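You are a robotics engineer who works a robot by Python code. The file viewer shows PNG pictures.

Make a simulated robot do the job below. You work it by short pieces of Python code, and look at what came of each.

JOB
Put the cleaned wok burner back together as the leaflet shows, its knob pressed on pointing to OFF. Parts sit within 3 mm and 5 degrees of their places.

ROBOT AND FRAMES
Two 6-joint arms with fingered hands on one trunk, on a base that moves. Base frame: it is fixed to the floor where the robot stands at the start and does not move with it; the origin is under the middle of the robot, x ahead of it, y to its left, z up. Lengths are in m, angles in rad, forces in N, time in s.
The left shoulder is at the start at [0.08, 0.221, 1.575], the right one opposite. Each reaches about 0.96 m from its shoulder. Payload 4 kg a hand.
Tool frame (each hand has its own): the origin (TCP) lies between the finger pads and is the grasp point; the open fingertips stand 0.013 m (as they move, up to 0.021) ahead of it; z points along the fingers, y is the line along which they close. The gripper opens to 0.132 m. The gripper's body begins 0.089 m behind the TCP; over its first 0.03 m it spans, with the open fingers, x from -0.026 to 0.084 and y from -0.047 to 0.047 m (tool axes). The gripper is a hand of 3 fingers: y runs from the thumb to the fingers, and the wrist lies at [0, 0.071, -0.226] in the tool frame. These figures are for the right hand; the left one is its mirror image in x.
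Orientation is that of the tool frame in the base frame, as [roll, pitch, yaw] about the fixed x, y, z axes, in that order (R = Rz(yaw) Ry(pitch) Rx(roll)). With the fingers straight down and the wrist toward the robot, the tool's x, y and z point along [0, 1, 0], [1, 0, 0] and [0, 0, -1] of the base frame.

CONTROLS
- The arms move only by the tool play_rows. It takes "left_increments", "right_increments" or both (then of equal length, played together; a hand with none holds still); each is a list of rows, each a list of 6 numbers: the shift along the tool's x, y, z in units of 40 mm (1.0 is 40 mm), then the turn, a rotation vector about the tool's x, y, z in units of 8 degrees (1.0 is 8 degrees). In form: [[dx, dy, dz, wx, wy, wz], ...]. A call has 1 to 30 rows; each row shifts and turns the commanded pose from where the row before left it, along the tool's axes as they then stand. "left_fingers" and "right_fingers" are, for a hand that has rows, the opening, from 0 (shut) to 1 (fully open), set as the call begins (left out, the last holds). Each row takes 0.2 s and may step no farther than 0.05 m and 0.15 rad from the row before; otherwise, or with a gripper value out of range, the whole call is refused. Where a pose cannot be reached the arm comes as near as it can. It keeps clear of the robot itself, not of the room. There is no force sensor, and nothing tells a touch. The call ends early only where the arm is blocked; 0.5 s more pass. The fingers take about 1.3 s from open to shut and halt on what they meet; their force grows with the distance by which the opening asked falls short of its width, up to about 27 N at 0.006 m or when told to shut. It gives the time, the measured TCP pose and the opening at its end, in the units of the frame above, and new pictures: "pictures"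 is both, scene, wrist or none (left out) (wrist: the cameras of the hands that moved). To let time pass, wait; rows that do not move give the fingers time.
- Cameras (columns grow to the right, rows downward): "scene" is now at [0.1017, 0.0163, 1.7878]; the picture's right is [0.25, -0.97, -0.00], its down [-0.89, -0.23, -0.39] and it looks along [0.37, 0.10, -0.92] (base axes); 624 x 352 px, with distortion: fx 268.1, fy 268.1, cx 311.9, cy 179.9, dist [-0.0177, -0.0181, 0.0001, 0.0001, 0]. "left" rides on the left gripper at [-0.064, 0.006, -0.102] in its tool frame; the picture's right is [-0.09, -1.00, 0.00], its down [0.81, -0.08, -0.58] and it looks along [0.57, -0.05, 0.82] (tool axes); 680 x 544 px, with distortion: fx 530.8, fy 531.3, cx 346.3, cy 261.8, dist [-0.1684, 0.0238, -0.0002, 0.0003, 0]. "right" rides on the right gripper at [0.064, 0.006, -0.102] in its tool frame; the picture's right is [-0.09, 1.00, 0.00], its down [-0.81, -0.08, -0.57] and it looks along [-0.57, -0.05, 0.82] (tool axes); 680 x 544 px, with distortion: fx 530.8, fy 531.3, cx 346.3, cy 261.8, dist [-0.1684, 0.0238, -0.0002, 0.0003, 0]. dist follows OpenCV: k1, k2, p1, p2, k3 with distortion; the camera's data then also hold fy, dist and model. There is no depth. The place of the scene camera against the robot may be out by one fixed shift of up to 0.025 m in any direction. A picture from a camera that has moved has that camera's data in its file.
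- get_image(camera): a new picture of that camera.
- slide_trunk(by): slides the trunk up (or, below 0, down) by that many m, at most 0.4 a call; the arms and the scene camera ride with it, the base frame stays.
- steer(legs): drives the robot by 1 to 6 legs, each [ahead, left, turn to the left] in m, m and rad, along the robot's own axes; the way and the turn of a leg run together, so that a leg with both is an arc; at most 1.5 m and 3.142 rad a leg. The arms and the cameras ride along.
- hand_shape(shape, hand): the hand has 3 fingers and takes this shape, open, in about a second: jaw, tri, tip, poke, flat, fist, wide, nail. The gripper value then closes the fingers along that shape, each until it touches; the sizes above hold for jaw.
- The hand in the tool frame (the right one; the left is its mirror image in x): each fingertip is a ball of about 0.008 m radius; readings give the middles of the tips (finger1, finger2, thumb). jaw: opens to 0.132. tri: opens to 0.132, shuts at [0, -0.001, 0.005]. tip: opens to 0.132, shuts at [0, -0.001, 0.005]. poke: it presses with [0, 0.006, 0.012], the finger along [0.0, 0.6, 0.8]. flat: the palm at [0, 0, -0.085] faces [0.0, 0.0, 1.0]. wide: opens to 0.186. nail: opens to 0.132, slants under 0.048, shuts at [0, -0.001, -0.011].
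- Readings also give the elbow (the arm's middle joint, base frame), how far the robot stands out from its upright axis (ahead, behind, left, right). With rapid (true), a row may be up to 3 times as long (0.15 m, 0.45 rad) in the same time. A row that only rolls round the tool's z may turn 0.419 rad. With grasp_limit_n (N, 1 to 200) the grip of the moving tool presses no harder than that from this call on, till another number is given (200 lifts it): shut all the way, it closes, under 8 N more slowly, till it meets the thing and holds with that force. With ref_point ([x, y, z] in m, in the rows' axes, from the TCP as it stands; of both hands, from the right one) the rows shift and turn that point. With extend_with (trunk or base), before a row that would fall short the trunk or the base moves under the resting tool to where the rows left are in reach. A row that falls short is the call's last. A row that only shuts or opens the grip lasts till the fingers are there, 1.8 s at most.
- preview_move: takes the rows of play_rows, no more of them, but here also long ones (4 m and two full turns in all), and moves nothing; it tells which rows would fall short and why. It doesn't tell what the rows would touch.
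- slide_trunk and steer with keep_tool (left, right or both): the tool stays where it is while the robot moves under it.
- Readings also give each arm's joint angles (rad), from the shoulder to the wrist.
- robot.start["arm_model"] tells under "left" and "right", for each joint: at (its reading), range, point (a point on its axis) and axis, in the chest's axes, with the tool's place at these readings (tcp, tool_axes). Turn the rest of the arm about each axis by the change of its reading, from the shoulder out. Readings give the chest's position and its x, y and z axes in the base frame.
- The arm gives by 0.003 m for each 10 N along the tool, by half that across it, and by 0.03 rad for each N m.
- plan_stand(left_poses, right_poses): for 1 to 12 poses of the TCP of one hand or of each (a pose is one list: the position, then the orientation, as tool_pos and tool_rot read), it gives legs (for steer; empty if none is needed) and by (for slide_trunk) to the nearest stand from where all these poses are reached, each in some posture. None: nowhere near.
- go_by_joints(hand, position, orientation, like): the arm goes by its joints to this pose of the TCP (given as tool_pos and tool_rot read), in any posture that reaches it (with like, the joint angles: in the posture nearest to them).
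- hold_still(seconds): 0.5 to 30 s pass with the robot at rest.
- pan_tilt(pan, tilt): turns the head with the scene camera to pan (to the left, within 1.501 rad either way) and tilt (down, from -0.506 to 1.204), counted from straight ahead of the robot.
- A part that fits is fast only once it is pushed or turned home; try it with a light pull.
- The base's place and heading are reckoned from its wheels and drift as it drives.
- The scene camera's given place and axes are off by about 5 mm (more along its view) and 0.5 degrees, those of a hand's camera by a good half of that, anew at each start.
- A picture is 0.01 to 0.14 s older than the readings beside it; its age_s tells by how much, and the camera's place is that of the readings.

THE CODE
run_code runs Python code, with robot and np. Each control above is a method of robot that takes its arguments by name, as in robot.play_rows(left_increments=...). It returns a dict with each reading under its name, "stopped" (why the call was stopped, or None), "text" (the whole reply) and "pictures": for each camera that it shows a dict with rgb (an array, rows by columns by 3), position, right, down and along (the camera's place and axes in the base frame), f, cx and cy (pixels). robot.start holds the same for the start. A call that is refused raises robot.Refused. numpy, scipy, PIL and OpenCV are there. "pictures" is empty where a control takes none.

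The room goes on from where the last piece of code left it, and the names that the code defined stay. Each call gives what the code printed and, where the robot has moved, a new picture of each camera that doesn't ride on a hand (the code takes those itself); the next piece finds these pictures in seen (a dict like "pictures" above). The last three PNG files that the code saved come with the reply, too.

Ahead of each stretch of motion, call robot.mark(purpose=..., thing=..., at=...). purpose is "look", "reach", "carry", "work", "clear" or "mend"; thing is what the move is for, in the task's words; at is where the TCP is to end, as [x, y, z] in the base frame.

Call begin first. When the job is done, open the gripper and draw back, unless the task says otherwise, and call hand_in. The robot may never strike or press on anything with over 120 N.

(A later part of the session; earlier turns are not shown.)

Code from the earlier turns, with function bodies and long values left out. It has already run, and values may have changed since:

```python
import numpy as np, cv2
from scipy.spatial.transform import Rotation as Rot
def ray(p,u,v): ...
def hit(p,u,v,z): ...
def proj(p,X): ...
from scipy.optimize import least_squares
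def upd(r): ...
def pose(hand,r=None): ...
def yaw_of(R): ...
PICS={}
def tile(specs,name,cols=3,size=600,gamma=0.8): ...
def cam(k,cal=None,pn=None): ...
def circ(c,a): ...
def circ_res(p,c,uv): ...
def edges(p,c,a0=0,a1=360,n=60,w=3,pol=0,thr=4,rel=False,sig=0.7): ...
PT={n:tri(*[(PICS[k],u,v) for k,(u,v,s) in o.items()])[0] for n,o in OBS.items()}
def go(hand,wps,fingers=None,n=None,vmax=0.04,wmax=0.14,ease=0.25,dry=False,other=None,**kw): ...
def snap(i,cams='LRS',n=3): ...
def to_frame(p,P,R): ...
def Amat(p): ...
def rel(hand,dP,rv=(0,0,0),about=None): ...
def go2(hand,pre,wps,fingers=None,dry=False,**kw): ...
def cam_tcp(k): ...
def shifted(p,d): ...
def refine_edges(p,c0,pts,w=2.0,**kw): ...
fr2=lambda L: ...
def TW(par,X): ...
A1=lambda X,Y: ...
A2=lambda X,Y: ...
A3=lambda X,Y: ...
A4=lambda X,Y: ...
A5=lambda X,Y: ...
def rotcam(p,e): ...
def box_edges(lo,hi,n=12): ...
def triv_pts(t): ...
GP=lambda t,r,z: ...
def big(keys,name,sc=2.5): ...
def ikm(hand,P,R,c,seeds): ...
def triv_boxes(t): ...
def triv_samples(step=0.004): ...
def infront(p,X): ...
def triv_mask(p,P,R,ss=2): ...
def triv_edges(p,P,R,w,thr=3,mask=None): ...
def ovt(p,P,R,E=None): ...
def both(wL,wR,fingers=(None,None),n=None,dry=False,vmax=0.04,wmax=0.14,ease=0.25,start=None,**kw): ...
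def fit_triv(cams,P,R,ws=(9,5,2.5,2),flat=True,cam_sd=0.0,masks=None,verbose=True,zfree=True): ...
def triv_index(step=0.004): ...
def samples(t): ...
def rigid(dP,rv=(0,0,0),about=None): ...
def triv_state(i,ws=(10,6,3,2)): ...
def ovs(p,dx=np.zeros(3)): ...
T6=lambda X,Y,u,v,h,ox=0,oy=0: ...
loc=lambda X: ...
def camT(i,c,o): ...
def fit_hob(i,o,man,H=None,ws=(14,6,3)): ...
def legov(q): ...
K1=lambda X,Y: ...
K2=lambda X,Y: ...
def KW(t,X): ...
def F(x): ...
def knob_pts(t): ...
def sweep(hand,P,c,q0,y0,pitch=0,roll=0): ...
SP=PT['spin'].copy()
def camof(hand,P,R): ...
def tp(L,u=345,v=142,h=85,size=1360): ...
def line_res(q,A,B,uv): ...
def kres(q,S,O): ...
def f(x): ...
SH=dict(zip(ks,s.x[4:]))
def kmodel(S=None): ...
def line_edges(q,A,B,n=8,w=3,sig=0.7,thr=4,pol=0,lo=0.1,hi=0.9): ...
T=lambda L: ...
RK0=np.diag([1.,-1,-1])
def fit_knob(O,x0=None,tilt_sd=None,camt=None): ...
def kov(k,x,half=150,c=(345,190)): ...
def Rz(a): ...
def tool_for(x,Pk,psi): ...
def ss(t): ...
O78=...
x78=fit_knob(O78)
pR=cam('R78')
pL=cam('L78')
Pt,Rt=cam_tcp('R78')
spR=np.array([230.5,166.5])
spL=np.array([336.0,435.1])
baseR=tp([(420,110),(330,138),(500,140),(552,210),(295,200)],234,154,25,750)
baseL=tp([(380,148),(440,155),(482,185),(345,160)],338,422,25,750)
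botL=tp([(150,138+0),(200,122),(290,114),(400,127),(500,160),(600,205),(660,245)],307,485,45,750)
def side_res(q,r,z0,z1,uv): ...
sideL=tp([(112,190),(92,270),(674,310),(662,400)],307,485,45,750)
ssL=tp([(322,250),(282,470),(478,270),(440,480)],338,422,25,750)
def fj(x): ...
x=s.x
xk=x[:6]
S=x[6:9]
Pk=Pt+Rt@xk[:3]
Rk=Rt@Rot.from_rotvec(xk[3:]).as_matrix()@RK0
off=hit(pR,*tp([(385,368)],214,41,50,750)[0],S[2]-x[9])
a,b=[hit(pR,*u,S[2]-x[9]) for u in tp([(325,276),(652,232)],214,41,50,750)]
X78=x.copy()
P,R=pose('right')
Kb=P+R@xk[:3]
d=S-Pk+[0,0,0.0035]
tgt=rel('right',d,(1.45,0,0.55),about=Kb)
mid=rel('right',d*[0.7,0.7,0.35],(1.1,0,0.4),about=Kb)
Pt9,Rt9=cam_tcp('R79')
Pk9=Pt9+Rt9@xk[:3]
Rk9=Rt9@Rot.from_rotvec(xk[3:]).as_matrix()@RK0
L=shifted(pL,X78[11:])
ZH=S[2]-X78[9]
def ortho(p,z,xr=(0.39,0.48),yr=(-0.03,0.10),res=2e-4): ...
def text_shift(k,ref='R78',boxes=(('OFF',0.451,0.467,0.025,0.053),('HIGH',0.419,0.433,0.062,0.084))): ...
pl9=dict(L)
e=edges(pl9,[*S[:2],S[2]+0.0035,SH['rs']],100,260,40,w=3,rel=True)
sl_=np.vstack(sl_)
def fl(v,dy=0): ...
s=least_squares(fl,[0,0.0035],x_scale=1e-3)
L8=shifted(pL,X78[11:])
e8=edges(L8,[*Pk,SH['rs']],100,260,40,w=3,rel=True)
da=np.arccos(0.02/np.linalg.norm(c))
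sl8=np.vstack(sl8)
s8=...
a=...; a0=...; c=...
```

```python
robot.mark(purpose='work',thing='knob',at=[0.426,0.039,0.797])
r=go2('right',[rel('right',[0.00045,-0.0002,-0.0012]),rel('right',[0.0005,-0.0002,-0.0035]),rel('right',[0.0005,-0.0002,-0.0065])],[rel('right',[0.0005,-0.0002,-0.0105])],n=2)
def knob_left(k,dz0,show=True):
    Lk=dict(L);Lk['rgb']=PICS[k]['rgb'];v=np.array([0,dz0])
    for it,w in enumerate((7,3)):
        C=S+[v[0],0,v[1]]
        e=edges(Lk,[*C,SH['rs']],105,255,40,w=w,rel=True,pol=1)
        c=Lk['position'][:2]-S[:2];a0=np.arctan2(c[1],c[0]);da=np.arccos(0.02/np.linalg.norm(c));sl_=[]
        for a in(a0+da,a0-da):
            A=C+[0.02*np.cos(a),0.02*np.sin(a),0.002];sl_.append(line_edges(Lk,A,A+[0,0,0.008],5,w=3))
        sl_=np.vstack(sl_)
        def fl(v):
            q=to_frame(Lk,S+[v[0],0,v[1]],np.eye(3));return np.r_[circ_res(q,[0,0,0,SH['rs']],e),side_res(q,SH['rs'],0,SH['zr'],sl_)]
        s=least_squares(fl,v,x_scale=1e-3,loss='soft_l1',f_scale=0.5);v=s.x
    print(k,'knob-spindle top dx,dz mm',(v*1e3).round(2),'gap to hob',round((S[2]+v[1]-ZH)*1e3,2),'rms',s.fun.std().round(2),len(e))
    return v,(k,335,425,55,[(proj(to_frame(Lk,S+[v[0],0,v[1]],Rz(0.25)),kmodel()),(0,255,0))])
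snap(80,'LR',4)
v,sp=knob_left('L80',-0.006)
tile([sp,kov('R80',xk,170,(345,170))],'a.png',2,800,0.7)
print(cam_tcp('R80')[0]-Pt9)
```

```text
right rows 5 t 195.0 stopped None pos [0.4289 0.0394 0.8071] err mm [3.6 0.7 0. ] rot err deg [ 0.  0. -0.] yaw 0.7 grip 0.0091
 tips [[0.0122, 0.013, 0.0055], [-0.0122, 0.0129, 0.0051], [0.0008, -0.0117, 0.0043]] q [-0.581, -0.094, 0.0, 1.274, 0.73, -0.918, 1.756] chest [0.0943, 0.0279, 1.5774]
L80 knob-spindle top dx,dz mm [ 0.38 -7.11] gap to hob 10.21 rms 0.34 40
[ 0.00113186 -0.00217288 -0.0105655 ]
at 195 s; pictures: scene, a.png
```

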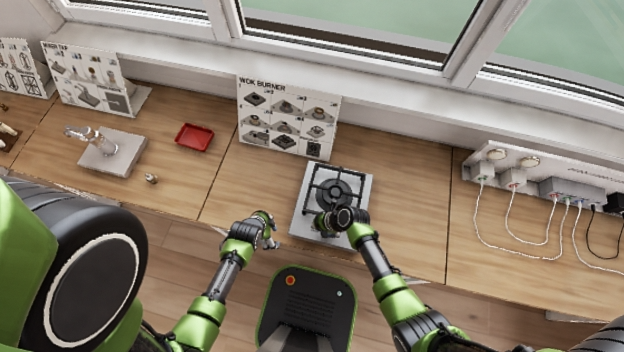

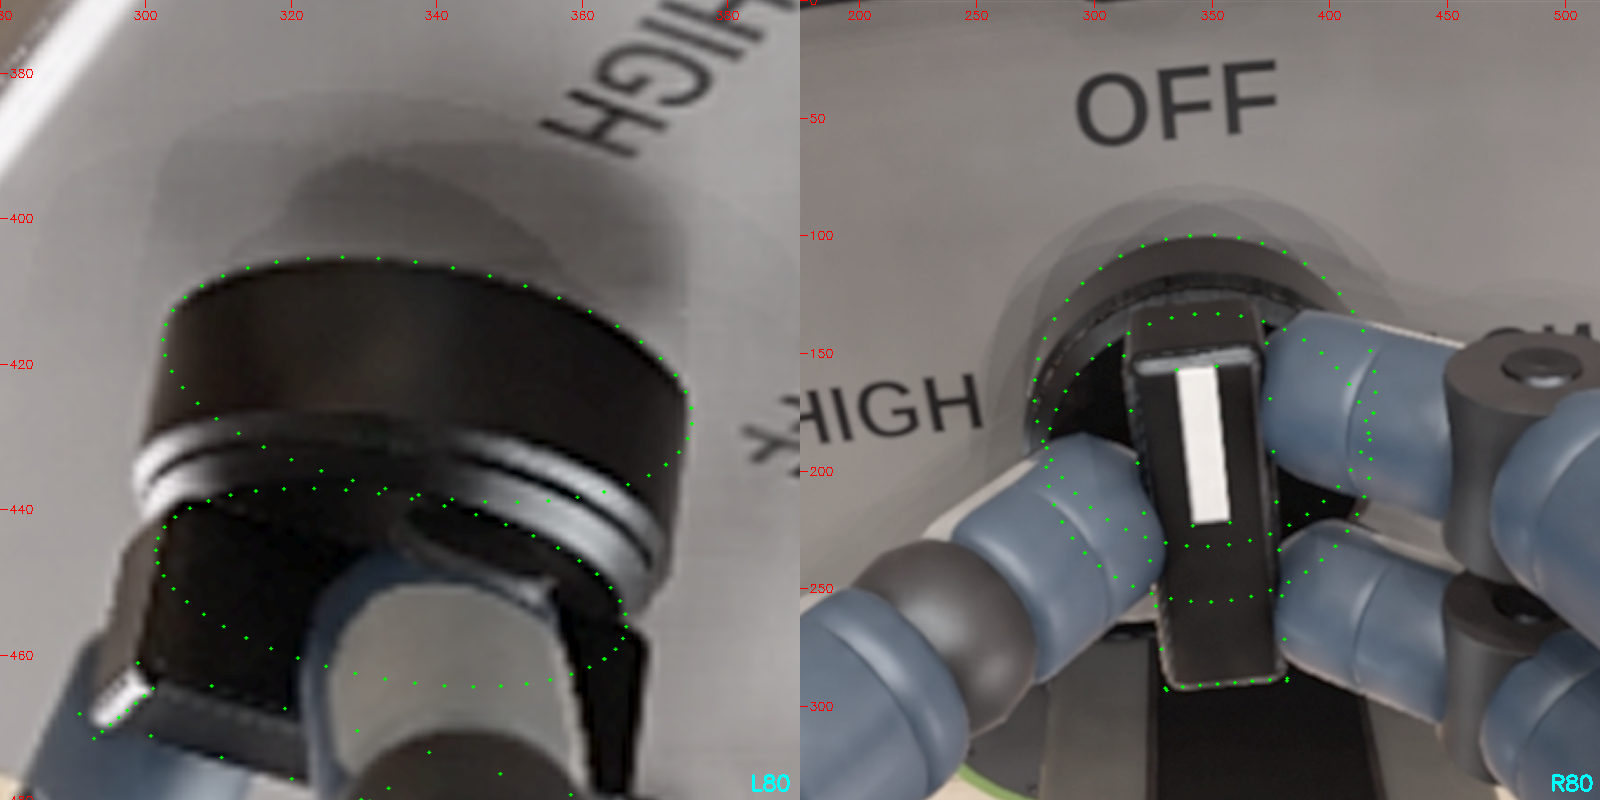

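```python
r=go('right',[rel('right',[-0.0003,0,-0.0125])],n=5)
snap(81,'LR',4)
v,sp=knob_left('L81',-0.0155)
tile([sp,kov('R81',xk,170,(345,170))],'a.png',2,800,0.7)
print(cam_tcp('R81')[0]-Pt9)
```

```text
right rows 5 t 196.2 stopped None pos [0.4275 0.04   0.8009] err mm [-1.1  0.6  6.3] rot err deg [ 0.12 -0.06 -0.11] yaw 0.6 grip 0.0094
 tips [[0.0122, 0.013, 0.0055], [-0.0122, 0.0129, 0.0051], [0.0008, -0.0117, 0.0043]] q [-0.581, -0.084, 0.0, 1.241, 0.745, -0.897, 1.733] chest [0.0935, 0.0282, 1.5784]
L81 knob-spindle top dx,dz mm [  1.14 -12.56] gap to hob 4.77 rms 0.32 40
[ 0.00147468 -0.00052266 -0.01751836]
at 196 s; pictures: scene, a.png
```

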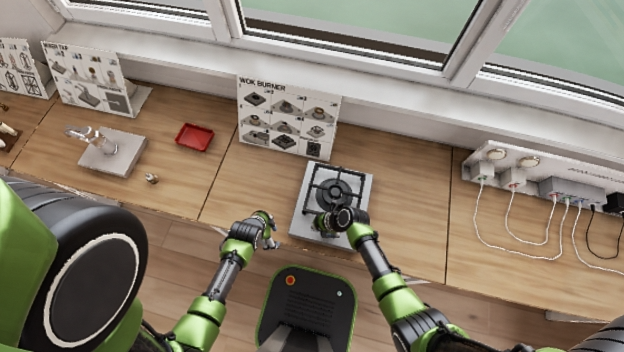

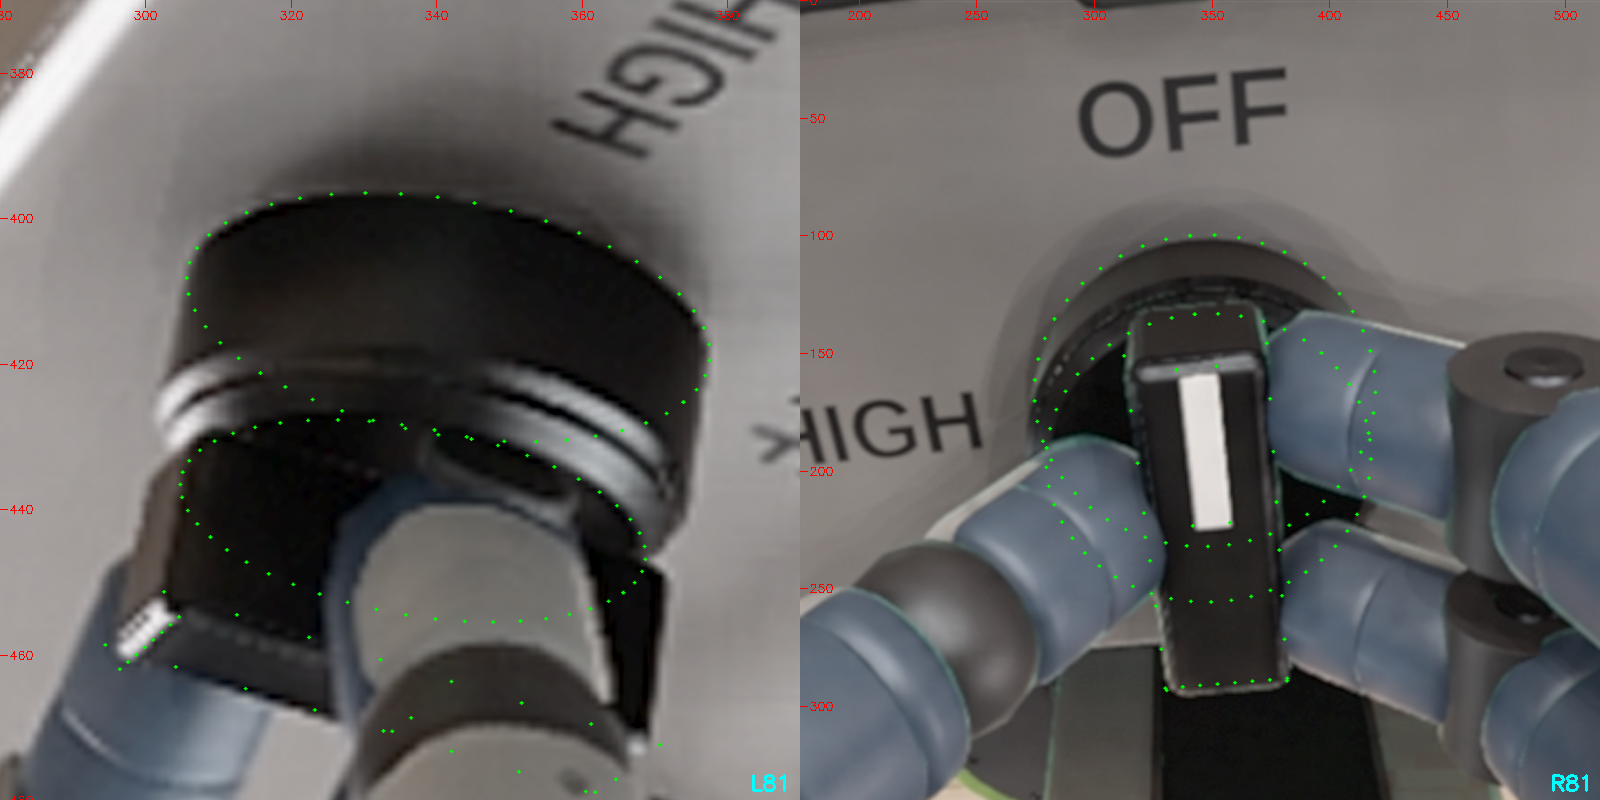

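```python
def regL(k,ref='L78'):
    """refine the left camera of picture k against the hob's fixed features of picture ref"""
    a=PICS[ref]['rgb'].astype(np.float32).mean(2);b=PICS[k]['rgb'].astype(np.float32).mean(2)
    feats=[(372,378,18,ZH),(396,428,13,ZH),(405,228,14,ZH),(540,372,16,0.776),(230,455,10,ZH-0.002),(400,533,10,0.81)]
    X=[];U=[]
    for u,v,h,z in feats:
        A=cv2.resize(a[v-h:v+h,u-h:u+h],None,fx=8,fy=8,interpolation=cv2.INTER_CUBIC)
        v1=min(v+h+5,544);B=cv2.resize(b[v-h-5:v1,u-h-5:u+h+5],None,fx=8,fy=8,interpolation=cv2.INTER_CUBIC)
        m=cv2.matchTemplate(B,A,cv2.TM_CCOEFF_NORMED);i,j=np.unravel_index(m.argmax(),m.shape)
        d=np.array([j/8-5,i/8-5]);print((u,v),d,round(float(m.max()),2),end=' | ')
        if m.max()>0.9: X.append(hit(L8,u,v,z));U.append(np.array([u,v])+d)
    X=np.array(X);U=np.array(U)
    s=least_squares(lambda d:np.r_[(proj(shifted(L8,d),X)-U).ravel(),d/0.002*0.2],np.zeros(3),x_scale=1e-3)
    print('\n cam shift mm',(s.x*1e3).round(2),s.fun.round(1));return shifted(L8,s.x)
for k,dz in(('L79',0.0035),('L80',-0.007),('L81',-0.0125)):
    L=regL(k);v,sp=knob_left(k,dz)
for k in('R80','R81'):
    sh=text_shift(k);print(cam_tcp(k)[0]-np.r_[sh.mean(0),0]-Pt9)
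```

```text
(372, 378) [-0.25   0.125] 0.94 | (396, 428) [-0.25   0.125] 0.99 | (405, 228) [-0.25  0.  ] 1.0 | (540, 372) [0.    0.125] 1.0 | (230, 455) [-0.125  0.   ] 0.99 | (400, 533) [-0.125  0.   ] 1.0 | 
 cam shift mm [ 0.11 -0.05 -0.11] [ 0.1 -0.1  0.1 -0.   0.   0.  -0.1 -0.  -0.   0.1 -0.   0.1  0.  -0.  -0. ]
L79 knob-spindle top dx,dz mm [-0.68  3.36] gap to hob 20.68 rms 0.37 39
(372, 378) [-0.125  0.   ] 0.86 | (396, 428) [-0.125  0.   ] 0.85 | (405, 228) [-0.25   0.125] 1.0 | (540, 372) [0. 0.] 1.0 | (230, 455) [0. 0.] 0.99 | (400, 533) [-0.125  0.   ] 1.0 | 
 cam shift mm [ 0.03  0.05 -0.01] [ 0.1 -0.1 -0.1  0.  -0.1  0.   0.   0.   0.   0.  -0. ]
L80 knob-spindle top dx,dz mm [ 0.42 -7.14] gap to hob 10.18 rms 0.33 40
(372, 378) [1.5   0.125] 0.82 | (396, 428) [1.25 0.  ] 0.99 | (405, 228) [2.125 0.25 ] 1.0 | (540, 372) [1.    0.625] 0.98 | (230, 455) [1.125 0.125] 0.99 | (400, 533) [ 1.375 -0.125] 1.0 | 
 cam shift mm [-0.82  0.06  0.23] [-0.   0.1 -0.1  0.3  0.3 -0.5 -0.  -0.1 -0.3  0.1 -0.1  0.   0. ]
L81 knob-spindle top dx,dz mm [  0.35 -12.36] gap to hob 4.97 rms 0.31 40
OFF [-0.4 -2.1] 0.99
HIGH [-0.5 -2.2] 0.84
[ 0.00158186 -0.00002288 -0.0105655 ]
OFF [ 0.5 -1.1] 0.99
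HIGH [ 0.7 -1.3] 0.82
[ 0.00087468  0.00067734 -0.01751836]
at 196 s; pictures: none, as the robot has not moved
```

```python
r=upd(robot.play_rows(right_increments=[(np.r_[pose('right')[1].T@np.array([0,0,-dz])/0.04,0,0,0]).tolist() for dz in(0.002,0.002,0.0015)]))
print(r['time'],r['stopped'],r['right_tool_pos'],r['right_grip_width'],r['right_fingertips'],r['chest position'])
snap(82,'LR',4)
L=regL('L82');v,sp=knob_left('L82',-0.014)
tile([sp,kov('R82',xk,170,(345,170))],'a.png',2,800,0.7)
print(cam_tcp('R82')[0]-Pt9)
```

```text
197.1 None [0.4279, 0.0399, 0.8017] 0.0133 [[0.0128, 0.0134, 0.0044], [-0.0123, 0.0131, 0.0036], [0.0004, -0.0112, 0.0017]] [0.0917, 0.0273, 1.5779]
(372, 378) [2.875 0.   ] 0.82 | (396, 428) [ 2.375 -0.125] 0.81 | (405, 228) [3.75 0.25] 1.0 | (540, 372) [1.625 0.875] 0.95 | (230, 455) [2.    0.125] 0.99 | (400, 533) [ 2.375 -0.25 ] 1.0 | 
 cam shift mm [-1.4   0.09  0.45] [-0.3  0.6  0.7 -0.7 -0.1 -0.1 -0.4  0.1 -0.1  0.   0. ]
L82 knob-spindle top dx,dz mm [  0.39 -12.42] gap to hob 4.91 rms 0.3 40
[ 0.00033559  0.0001508  -0.01803599]
at 197 s; pictures: scene, a.png
```

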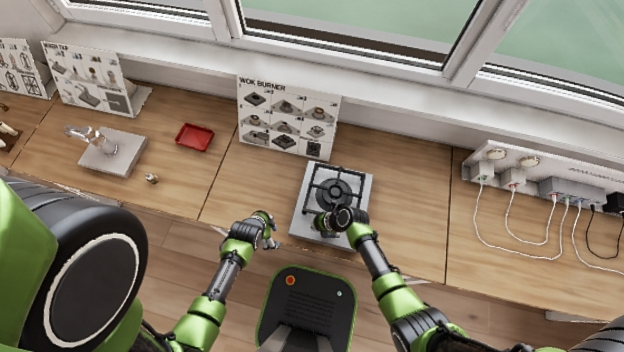

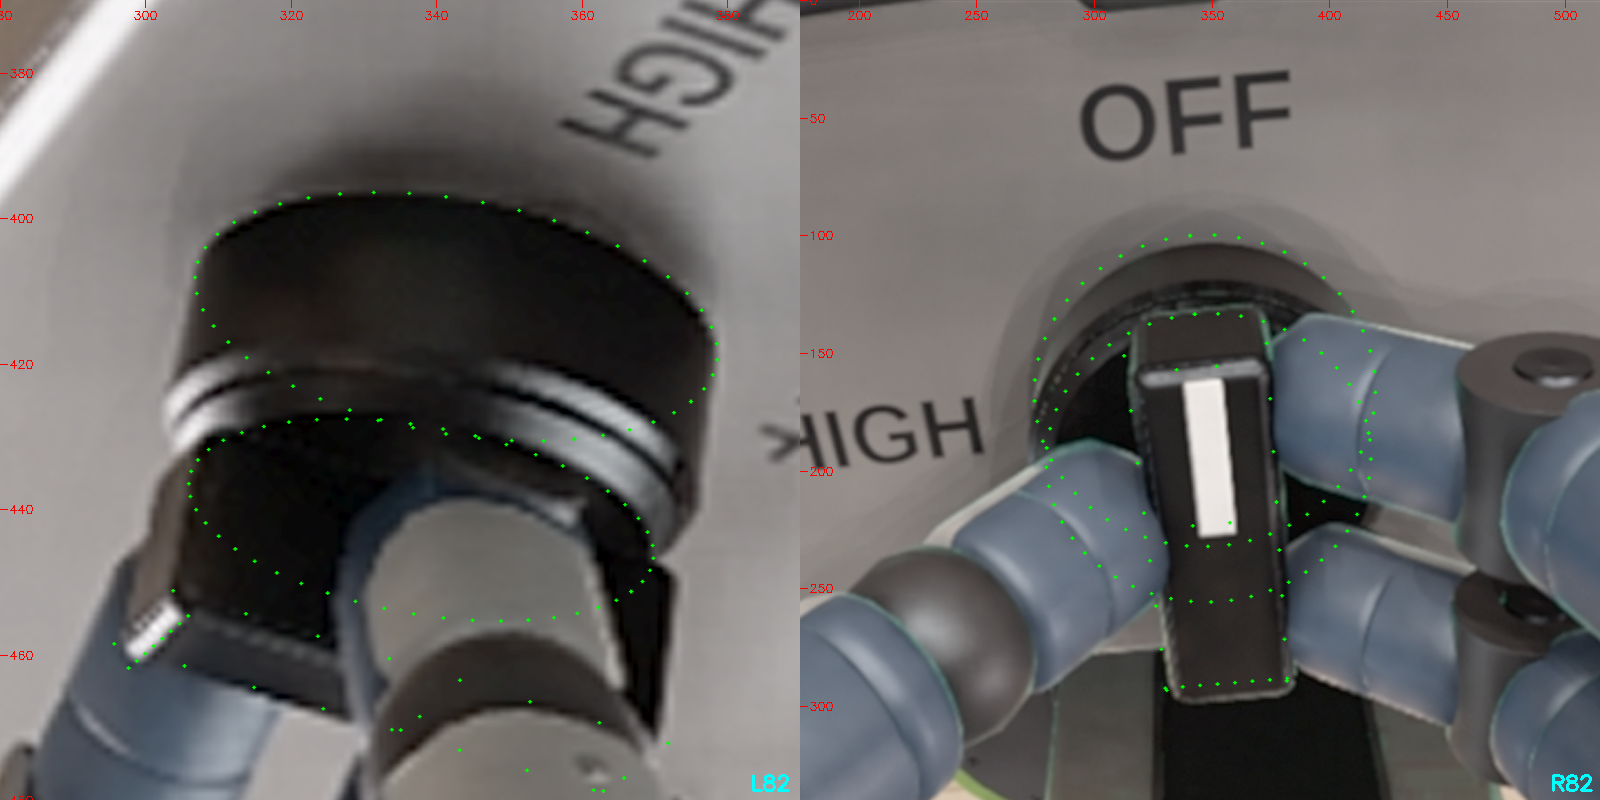

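```python
r=upd(robot.play_rows(right_increments=[(np.r_[pose('right')[1].T@np.array([0,0,dz])/0.04,0,0,0]).tolist() for dz in(0.004,0.005,0.004,0.002)]))
print(r['time'],r['stopped'],r['right_tool_pos'],r['right_grip_width'],r['right_fingertips'],r['chest position'])
snap(83,'LR',4)
L=regL('L83');v,sp=knob_left('L83',-0.0115)
tile([sp,kov('R83',xk,170,(345,170))],'a.png',2,800,0.7)
print(cam_tcp('R83')[0]-Pt9)
```

```text
198.1 None [0.4267, 0.04, 0.8023] 0.0114 [[0.012, 0.0115, 0.0051], [-0.0123, 0.0123, 0.005], [0.0001, -0.0117, 0.0032]] [0.096, 0.0286, 1.577]
(372, 378) [-0.75  -0.125] 0.83 | (396, 428) [-0.75  -0.125] 0.83 | (405, 228) [-1.     0.125] 1.0 | (540, 372) [-0.5  -0.25] 0.99 | (230, 455) [-0.25  -0.375] 0.99 | (400, 533) [-0.625 -0.125] 1.0 | 
 cam shift mm [0.22 0.25 0.12] [ 0.1 -0.2 -0.3  0.1 -0.1  0.2  0.2 -0.1  0.   0.   0. ]
L83 knob-spindle top dx,dz mm [ -0.04 -11.16] gap to hob 6.17 rms 0.35 40
[-0.00003534 -0.0011761  -0.0155211 ]
at 198 s; pictures: scene, a.png
```

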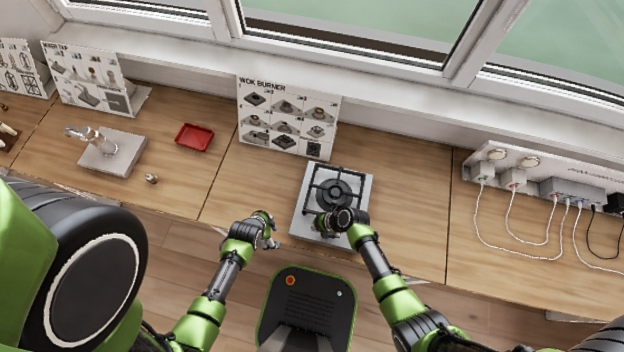

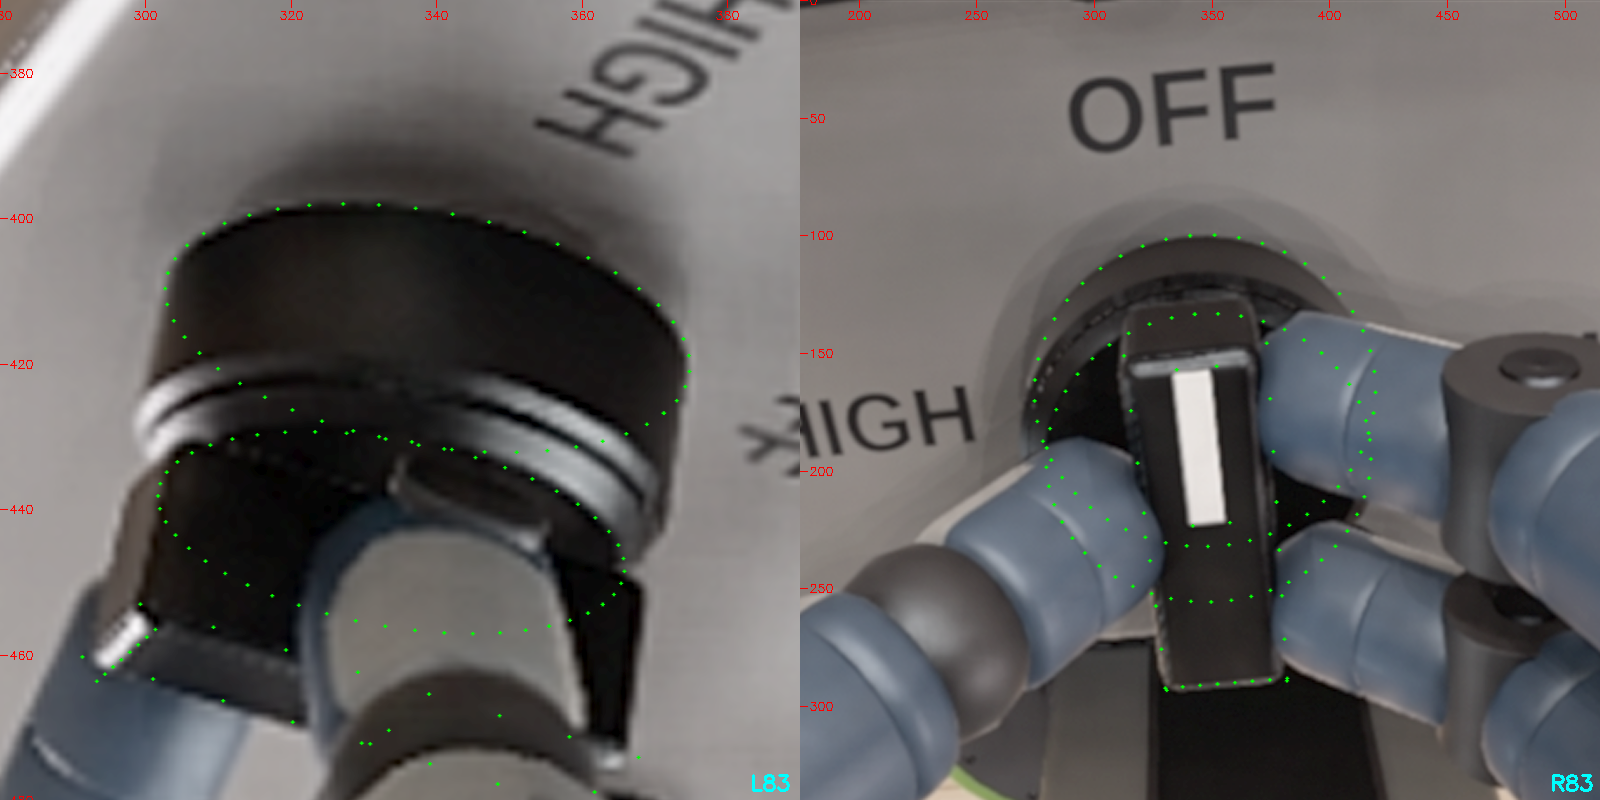

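```python
snap(84,'LR',4)
L=regL('L84');v,sp=knob_left('L84',-0.0115)
# leaflet views
LF=np.array([0.765,0.40,0.75]);c=[]
for k in PICS:
    if k[0] in 'LR':
        p=cam(k);d=LF-p['position'];uv=proj(p,LF[None])[0]
        if (d@p['along'])/np.linalg.norm(d)>0.72 and 0<uv[0]<680 and 0<uv[1]<544: c.append((round(np.linalg.norm(d),3),k,uv.round()))
c.sort(key=lambda a:a[0]);print(c)
import glob,os;print(sorted(glob.glob('*.png'),key=os.path.getmtime))
```

```text
(372, 378) [-0.75  -0.125] 0.83 | (396, 428) [-0.75  -0.125] 0.83 | (405, 228) [-1.     0.125] 1.0 | (540, 372) [-0.5  -0.25] 0.99 | (230, 455) [-0.25  -0.375] 0.99 | (400, 533) [-0.625 -0.125] 1.0 | 
 cam shift mm [0.22 0.25 0.12] [ 0.1 -0.2 -0.3  0.1 -0.1  0.2  0.2 -0.1  0.   0.   0. ]
L84 knob-spindle top dx,dz mm [ -0.03 -11.16] gap to hob 6.17 rms 0.35 40
[(np.float64(0.247), 'L4', array([192., 444.])), (np.float64(0.328), 'L3', array([381., 273.])), (np.float64(0.381), 'L0', array([ 62., 212.])), (np.float64(0.49), 'L2', array([375.,  99.])), (np.float64(0.505), 'R55', array([456., 522.])), (np.float64(0.505), 'R56', array([456., 522.])), (np.float64(0.508), 'R54', array([456., 526.])), (np.float64(0.594), 'L1', array([341., 233.])), (np.float64(0.673), 'R74', array([217., 374.])), (np.float64(0.841), 'R2', array([398., 447.])), (np.float64(0.891), 'R1', array([294., 469.]))]
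['scene0.png', 'left0.png', 'right0.png', 'c.png', 'a2.png', 'a3.png', 'b2.png', 's.png', 'lr.png', 'b.png', 'a.png']
at 198 s; pictures: none, as the robot has not moved
```

```python
tile([('L4',340,272,340),('L3',340,272,340),('L0',340,272,340),('R55',340,272,340)],'a.png',2,750,0.9)
```

```text
at 198 s; pictures: a.png
```

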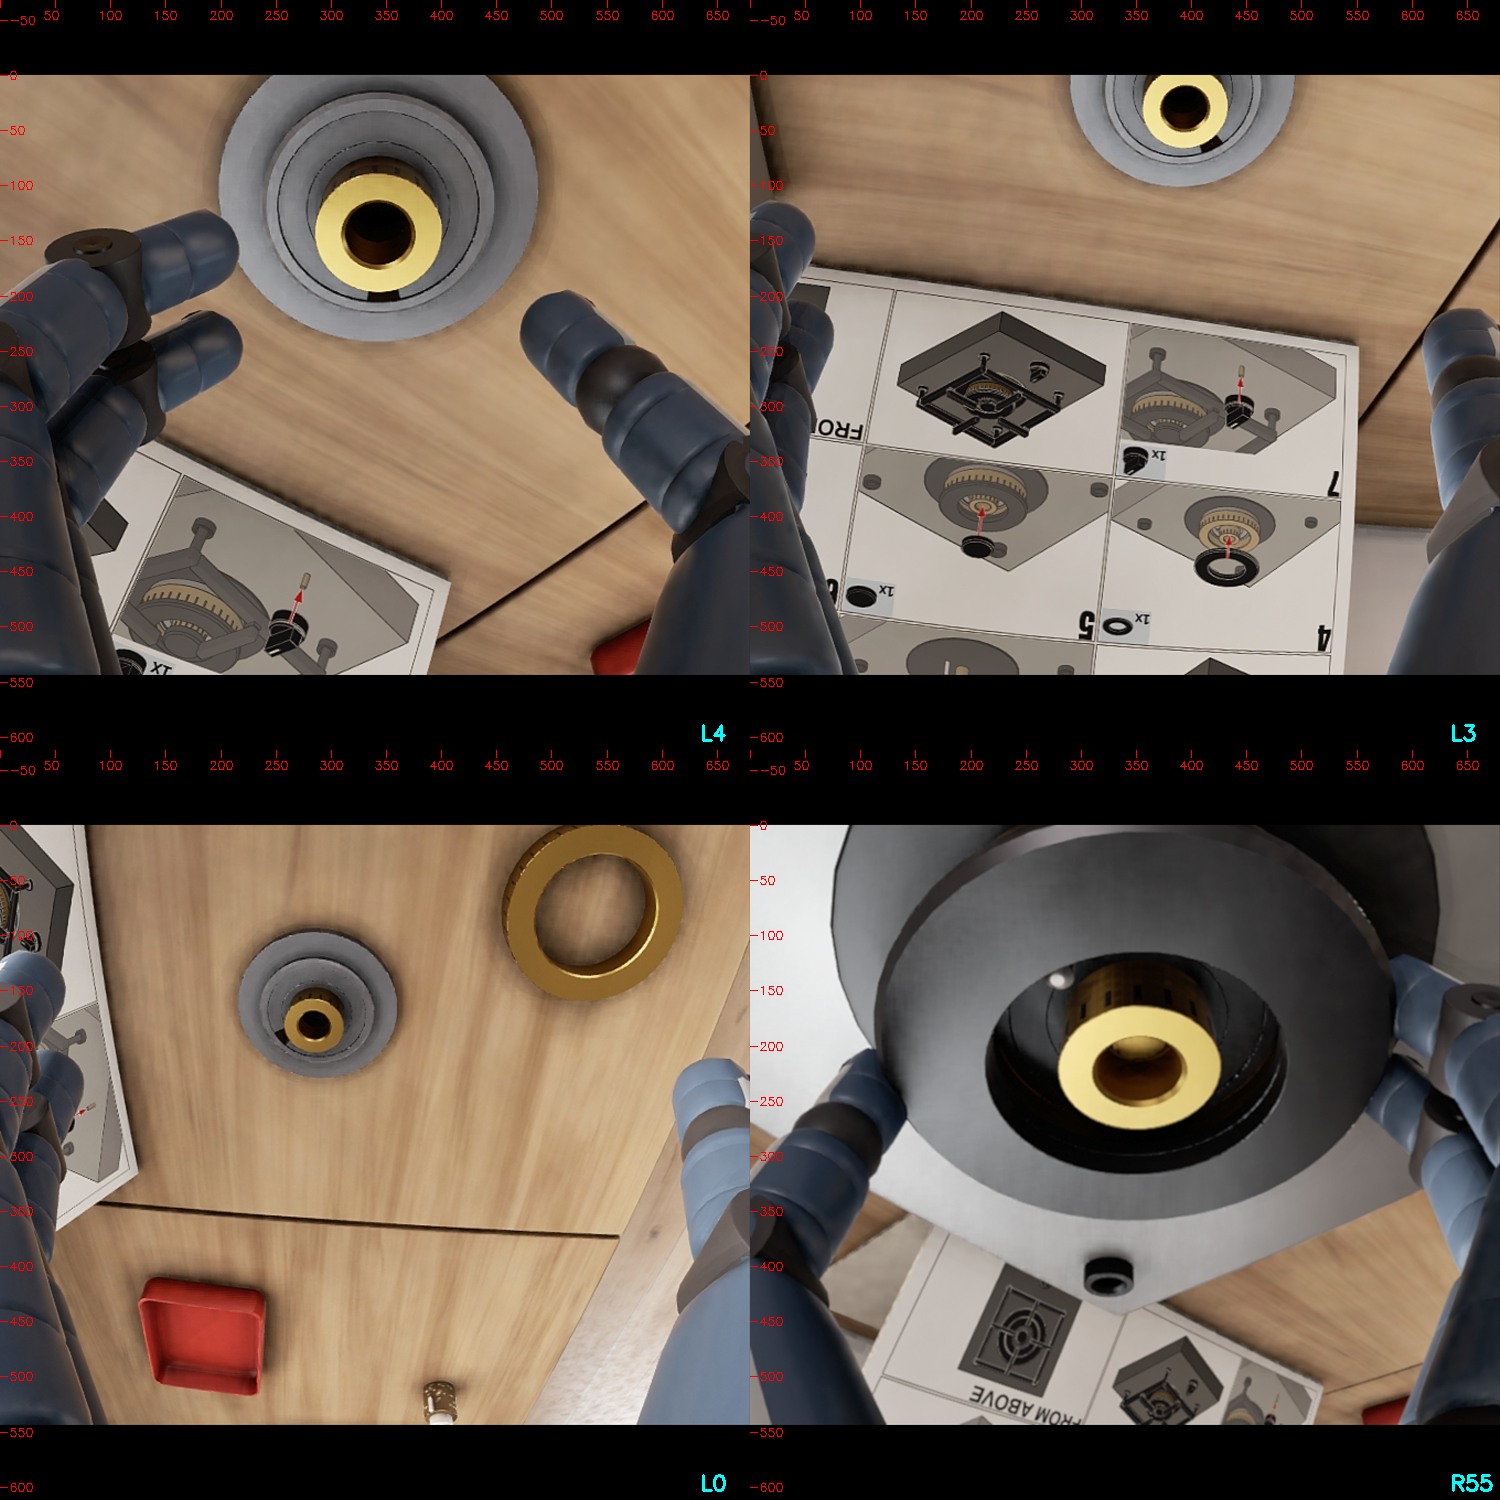

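```python
p=dict(PICS['L3']);p['rgb']=p['rgb'][::-1,::-1].copy()
tile([(p,679-228,543-275,100)],'a.png',1,1500,0.6)
tile([(p,679-261,543-268,20)],'b.png',1,800,0.6)
```

```text
at 198 s; pictures: a.png, b.png
```

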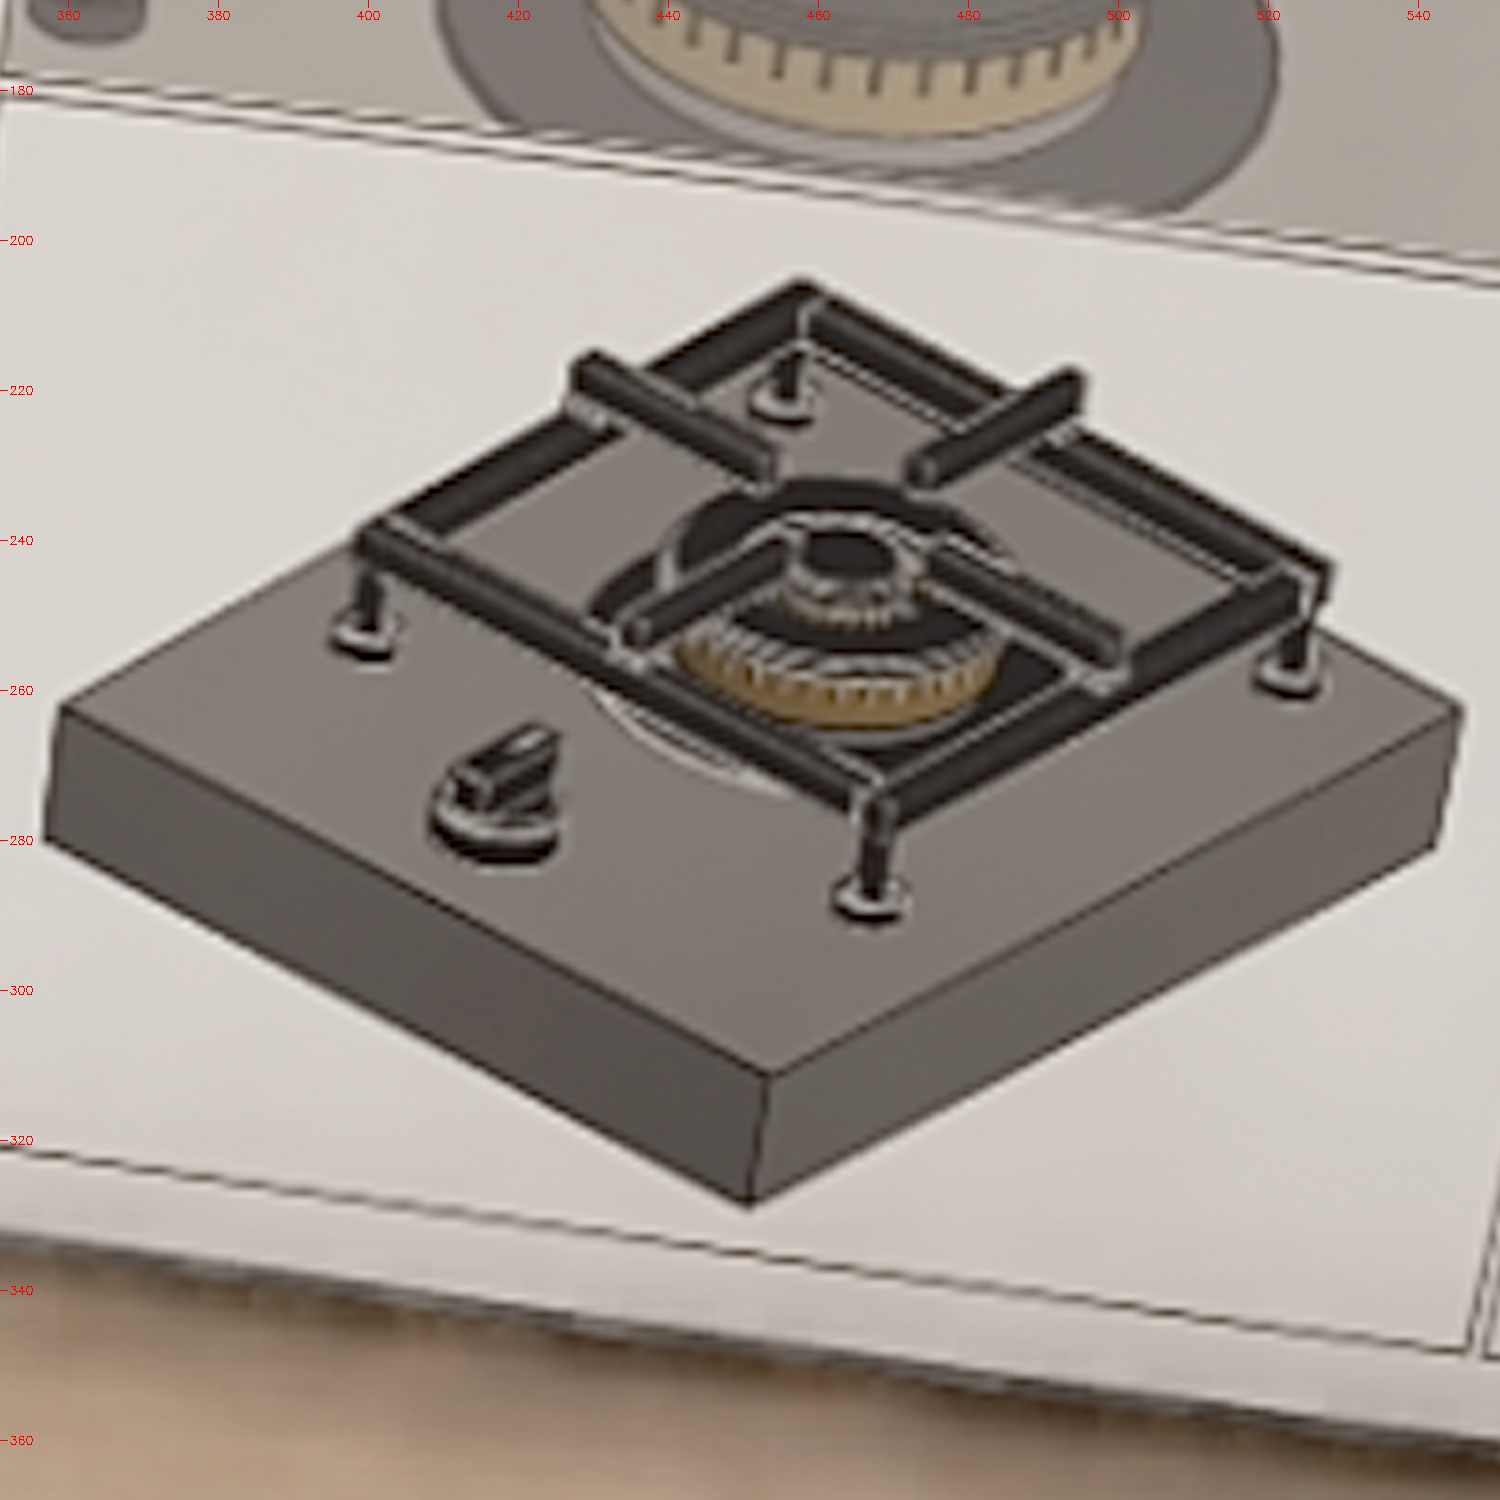

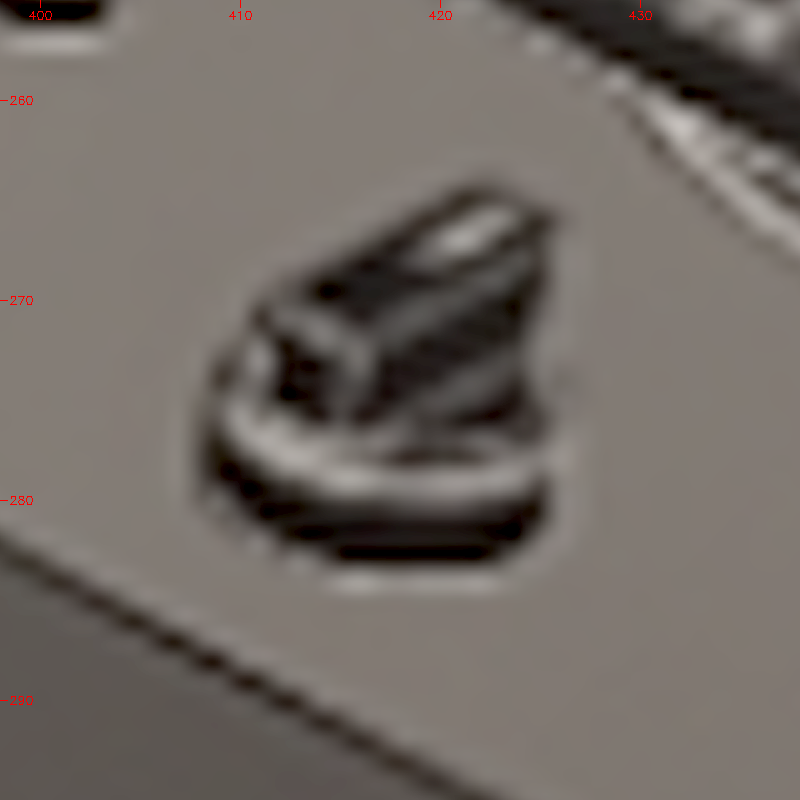

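```python
def lf(Lst,u=679-228,v=543-275,h=100,size=1500):
    a=tp(Lst,u,v,h,size);a=np.c_[679-a[:,0],543-a[:,1]]
    p=cam('L3');A=Amat(p);out=[]
    for x,y in a:
        o,d=ray(p,x,y);c=A.T@d;out.append(-c[:2]/c[2]*531)
    return np.array(out)
# hob frame: origin burner centre on the hob top
Cc=np.mean([PT[k][:2] for k in('sFR','sFL','sBR','sBL')],0);spx=np.linalg.norm(PT['spin'][:2]-Cc);hs=0.098
print(spx)
cor=lf([(62,708),(770,1076),(1462,710),(48,838),(749,1207),(1435,848)])
sock={(-1,1):lf([(370,661),(333,640),(402,642)]),(-1,-1):lf([(872,924),(835,902),(910,904)]),(1,-1):lf([(1288,698),(1255,678),(1325,680)]),(1,1):lf([(782,425),(750,405),(816,407)])}
kb=lf([(400,568),(195,470),(552,500),(280,545),(510,548)],679-261,543-268,20,800)
kt=lf([(480,180),(555,215),(262,305)],679-261,543-268,20,800)
def prj(Pm,X):
    h=np.c_[X,np.ones(len(X))]@Pm.T;return h[:,:2]/h[:,2:]
aa=np.linspace(0,2*np.pi,720)
def cdist(Pm,c,uv):
    u=prj(Pm,circ(c,aa));cen=u.mean(0);out=[]
    for x in uv:
        d=np.linalg.norm(u-x,axis=1);j=d.argmin();t=u[(j+1)%719]-u[j-1];t/=np.linalg.norm(t);e=x-u[j];out.append(e[0]*t[1]-e[1]*t[0])
    return np.array(out)
def corners(xf,xb,w,H): return np.array([[xf,w,0],[xf,-w,0],[xb,-w,0],[xf,w,-H],[xf,-w,-H],[xb,-w,-H]])
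X0=corners(-0.193,0.129,0.138,0.058);A0=np.linalg.lstsq(np.c_[X0,np.ones(6)],cor,rcond=None)[0].T
def ff(x):
    Pm=np.r_[x[:11],1].reshape(3,4);xf,xb,w,H,rs,g,rk=x[11:]
    r=[(prj(Pm,corners(xf,xb,w,H))-cor).ravel()]
    for (i,j),uv in sock.items(): r.append(cdist(Pm,[i*hs,j*hs,0,rs],uv))
    r.append(cdist(Pm,[-spx,0,g,rk],kb))
    r.append((prj(Pm,np.array([[-spx+0.019,0.0063,g+0.031],[-spx+0.019,-0.0063,g+0.031],[-spx-0.019,0.0063,g+0.031]]))-kt).ravel()*0.5)
    r.append([(H-0.058)/0.001*0.3,(xf+0.193)/0.002*0.3,(xb-0.129)/0.002*0.3,(w-0.138)/0.002*0.3,(rk-0.02)/0.001*0.3])
    return np.concatenate(r)
s=least_squares(ff,np.r_[A0.ravel(),0,0,0,-0.193,0.129,0.138,0.058,0.0105,0.003,0.02],x_scale='jac')
cov=np.linalg.inv(s.jac.T@s.jac)*0.3**2
print(dict(zip('xf xb w H rs gap rk'.split(),(s.x[11:]*1e3).round(1))),(np.sqrt(np.diag(cov))[11:]*1e3).round(1));print(s.fun.round(1))
```

```text
0.15707969430676214
{'xf': np.float64(-195.4), 'xb': np.float64(126.3), 'w': np.float64(139.8), 'H': np.float64(57.3), 'rs': np.float64(10.5), 'gap': np.float64(6.0), 'rk': np.float64(20.5)} [0.9 1.  0.7 0.9 0.2 0.9 0.5]
[-0.3 -0.9 -0.1 -0.2 -0.1 -0.7  0.1  0.1  0.   0.2 -0.1 -0.1  0.2  0.1 -0.1  0.4 -0.1 -0.9  0.1 -0.3  0.3  0.7  0.1  0.1 -0.1 -0.5  0.5 -0.3  0.1
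 -0.2  0.2  0.1  0.4 -0.1 -0.  -0.2 -0.4 -0.4  0.3  0.1]
at 198 s; pictures: none, as the robot has not moved
```

```python
Rn=pose('right')[1]
r=upd(robot.play_rows(right_increments=[(np.r_[Rn.T@np.array([0,0,dz])/0.04,0,0,0]).tolist() for dz in(-0.003,-0.004,-0.002,0,0.003,0.003)]))
print(r['time'],r['stopped'],r['right_tool_pos'],r['right_grip_width'],r['right_fingertips'],r['chest position'])
snap(85,'LR',4)
L=regL('L85');v,sp=knob_left('L85',-0.012)
tile([sp,kov('R85',xk,170,(345,170))],'a.png',2,800,0.7)
print(cam_tcp('R85')[0]-Pt9)
```

```text
199.6 None [0.4274, 0.0399, 0.8018] 0.0116 [[0.0126, 0.0131, 0.0046], [-0.0115, 0.0131, 0.0039], [0.0001, -0.0117, 0.0032]] [0.0956, 0.0281, 1.5772]
(372, 378) [-0.125 -0.125] 0.84 | (396, 428) [-0.25  -0.125] 0.83 | (405, 228) [-0.25  -0.125] 1.0 | (540, 372) [-0.125 -0.125] 1.0 | (230, 455) [-0.125  0.   ] 0.99 | (400, 533) [-0.25  -0.125] 1.0 | 
 cam shift mm [ 0.1  -0.    0.01] [-0.  -0.  -0.1  0.  -0.  -0.1  0.1  0.1  0.  -0.   0. ]
L85 knob-spindle top dx,dz mm [  0.02 -11.24] gap to hob 6.09 rms 0.36 40
[ 0.00068487 -0.00150504 -0.0155347 ]
at 200 s; pictures: scene, a.png
```

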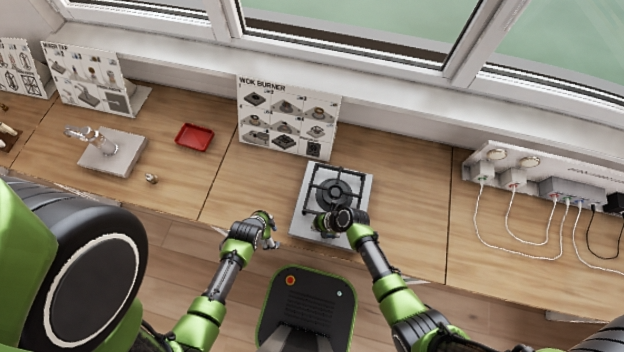

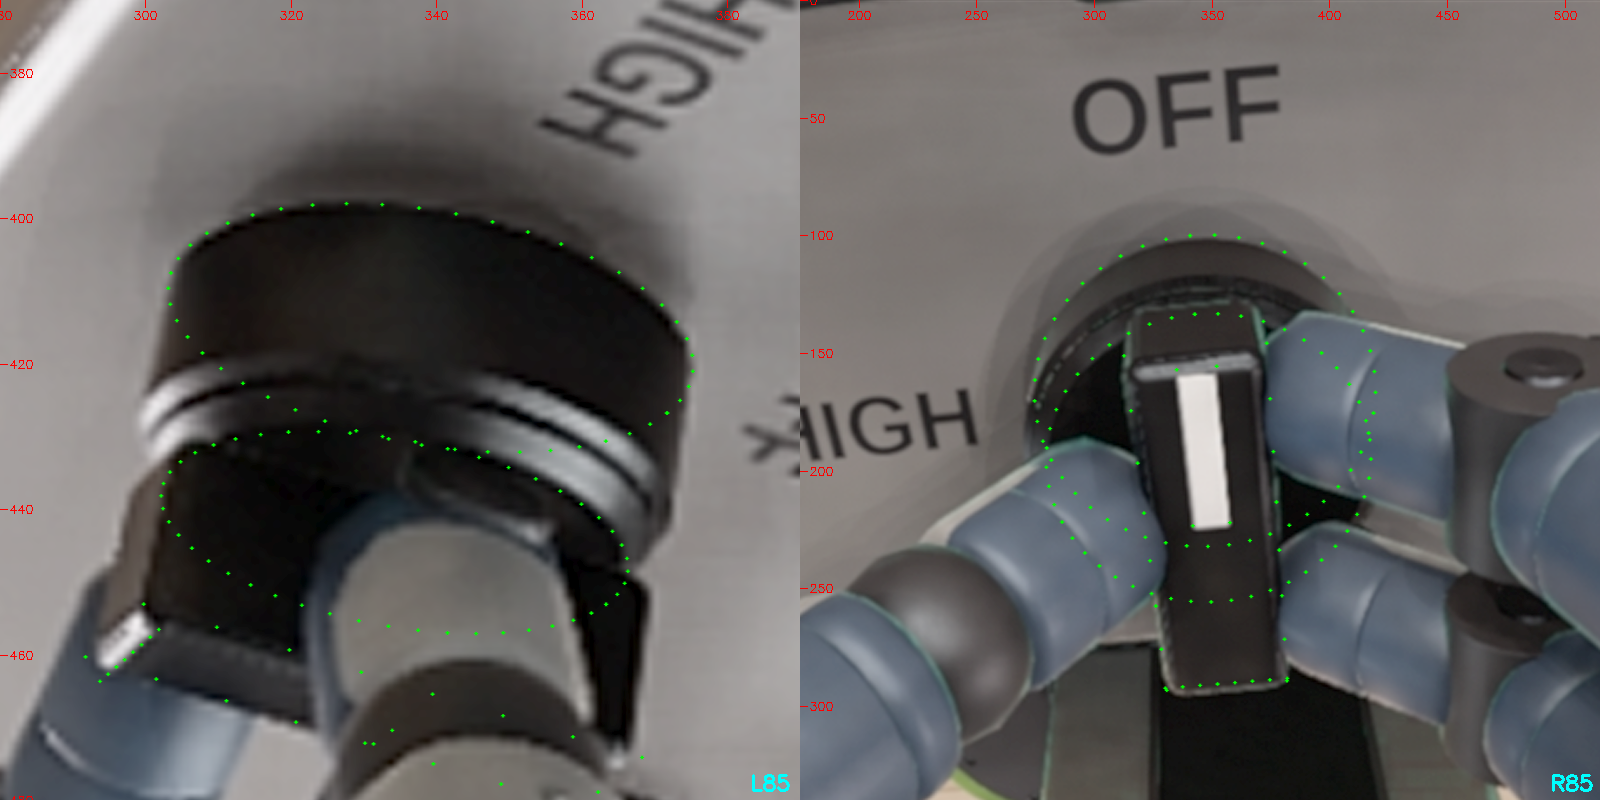

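```python
P,R=pose('right')
robot.mark(purpose='clear',thing='knob',at=(P+[0,0,0.085]).round(3).tolist())
r=go2('right',[(P,R),(P,R),(P+[0,0,0.003],R)],[(P+[0,0,0.085],R)],fingers=0.4,n=5)
snap(86,'LRS',4)
L=regL('L86');v,sp=knob_left('L86',-0.0112)
tile([sp,('R86',345,110,130),('L86',340,272,340),('R86',340,272,340)],'a.png',2,750,0.7)
```

```text
right rows 8 t 202.8 stopped None pos [0.4274 0.0397 0.8867] err mm [ 0.  -0.2 -0.1] rot err deg [0.11 0.12 0.  ] yaw 0.6 grip 0.0523
 tips [[0.0116, 0.0339, 0.0047], [-0.0116, 0.0342, 0.0056], [0.0007, -0.0346, 0.0039]] q [-0.585, -0.182, 0.0, 1.604, 0.632, -1.101, 1.939] chest [0.0955, 0.0282, 1.5773]
(372, 378) [-0.125  0.   ] 0.89 | (396, 428) [-0.125  0.   ] 0.99 | (405, 228) [-0.25  0.  ] 1.0 | (540, 372) [-0.125  0.   ] 1.0 | (230, 455) [-0.125  0.   ] 0.99 | (400, 533) [-0.125  0.   ] 1.0 | 
 cam shift mm [ 0.08  0.01 -0.03] [-0.  0.  0. -0. -0.  0.  0.  0.  0.  0.  0.  0. -0.]
L86 knob-spindle top dx,dz mm [  0.05 -11.23] gap to hob 6.09 rms 0.34 40
at 203 s; pictures: scene, a.png
```

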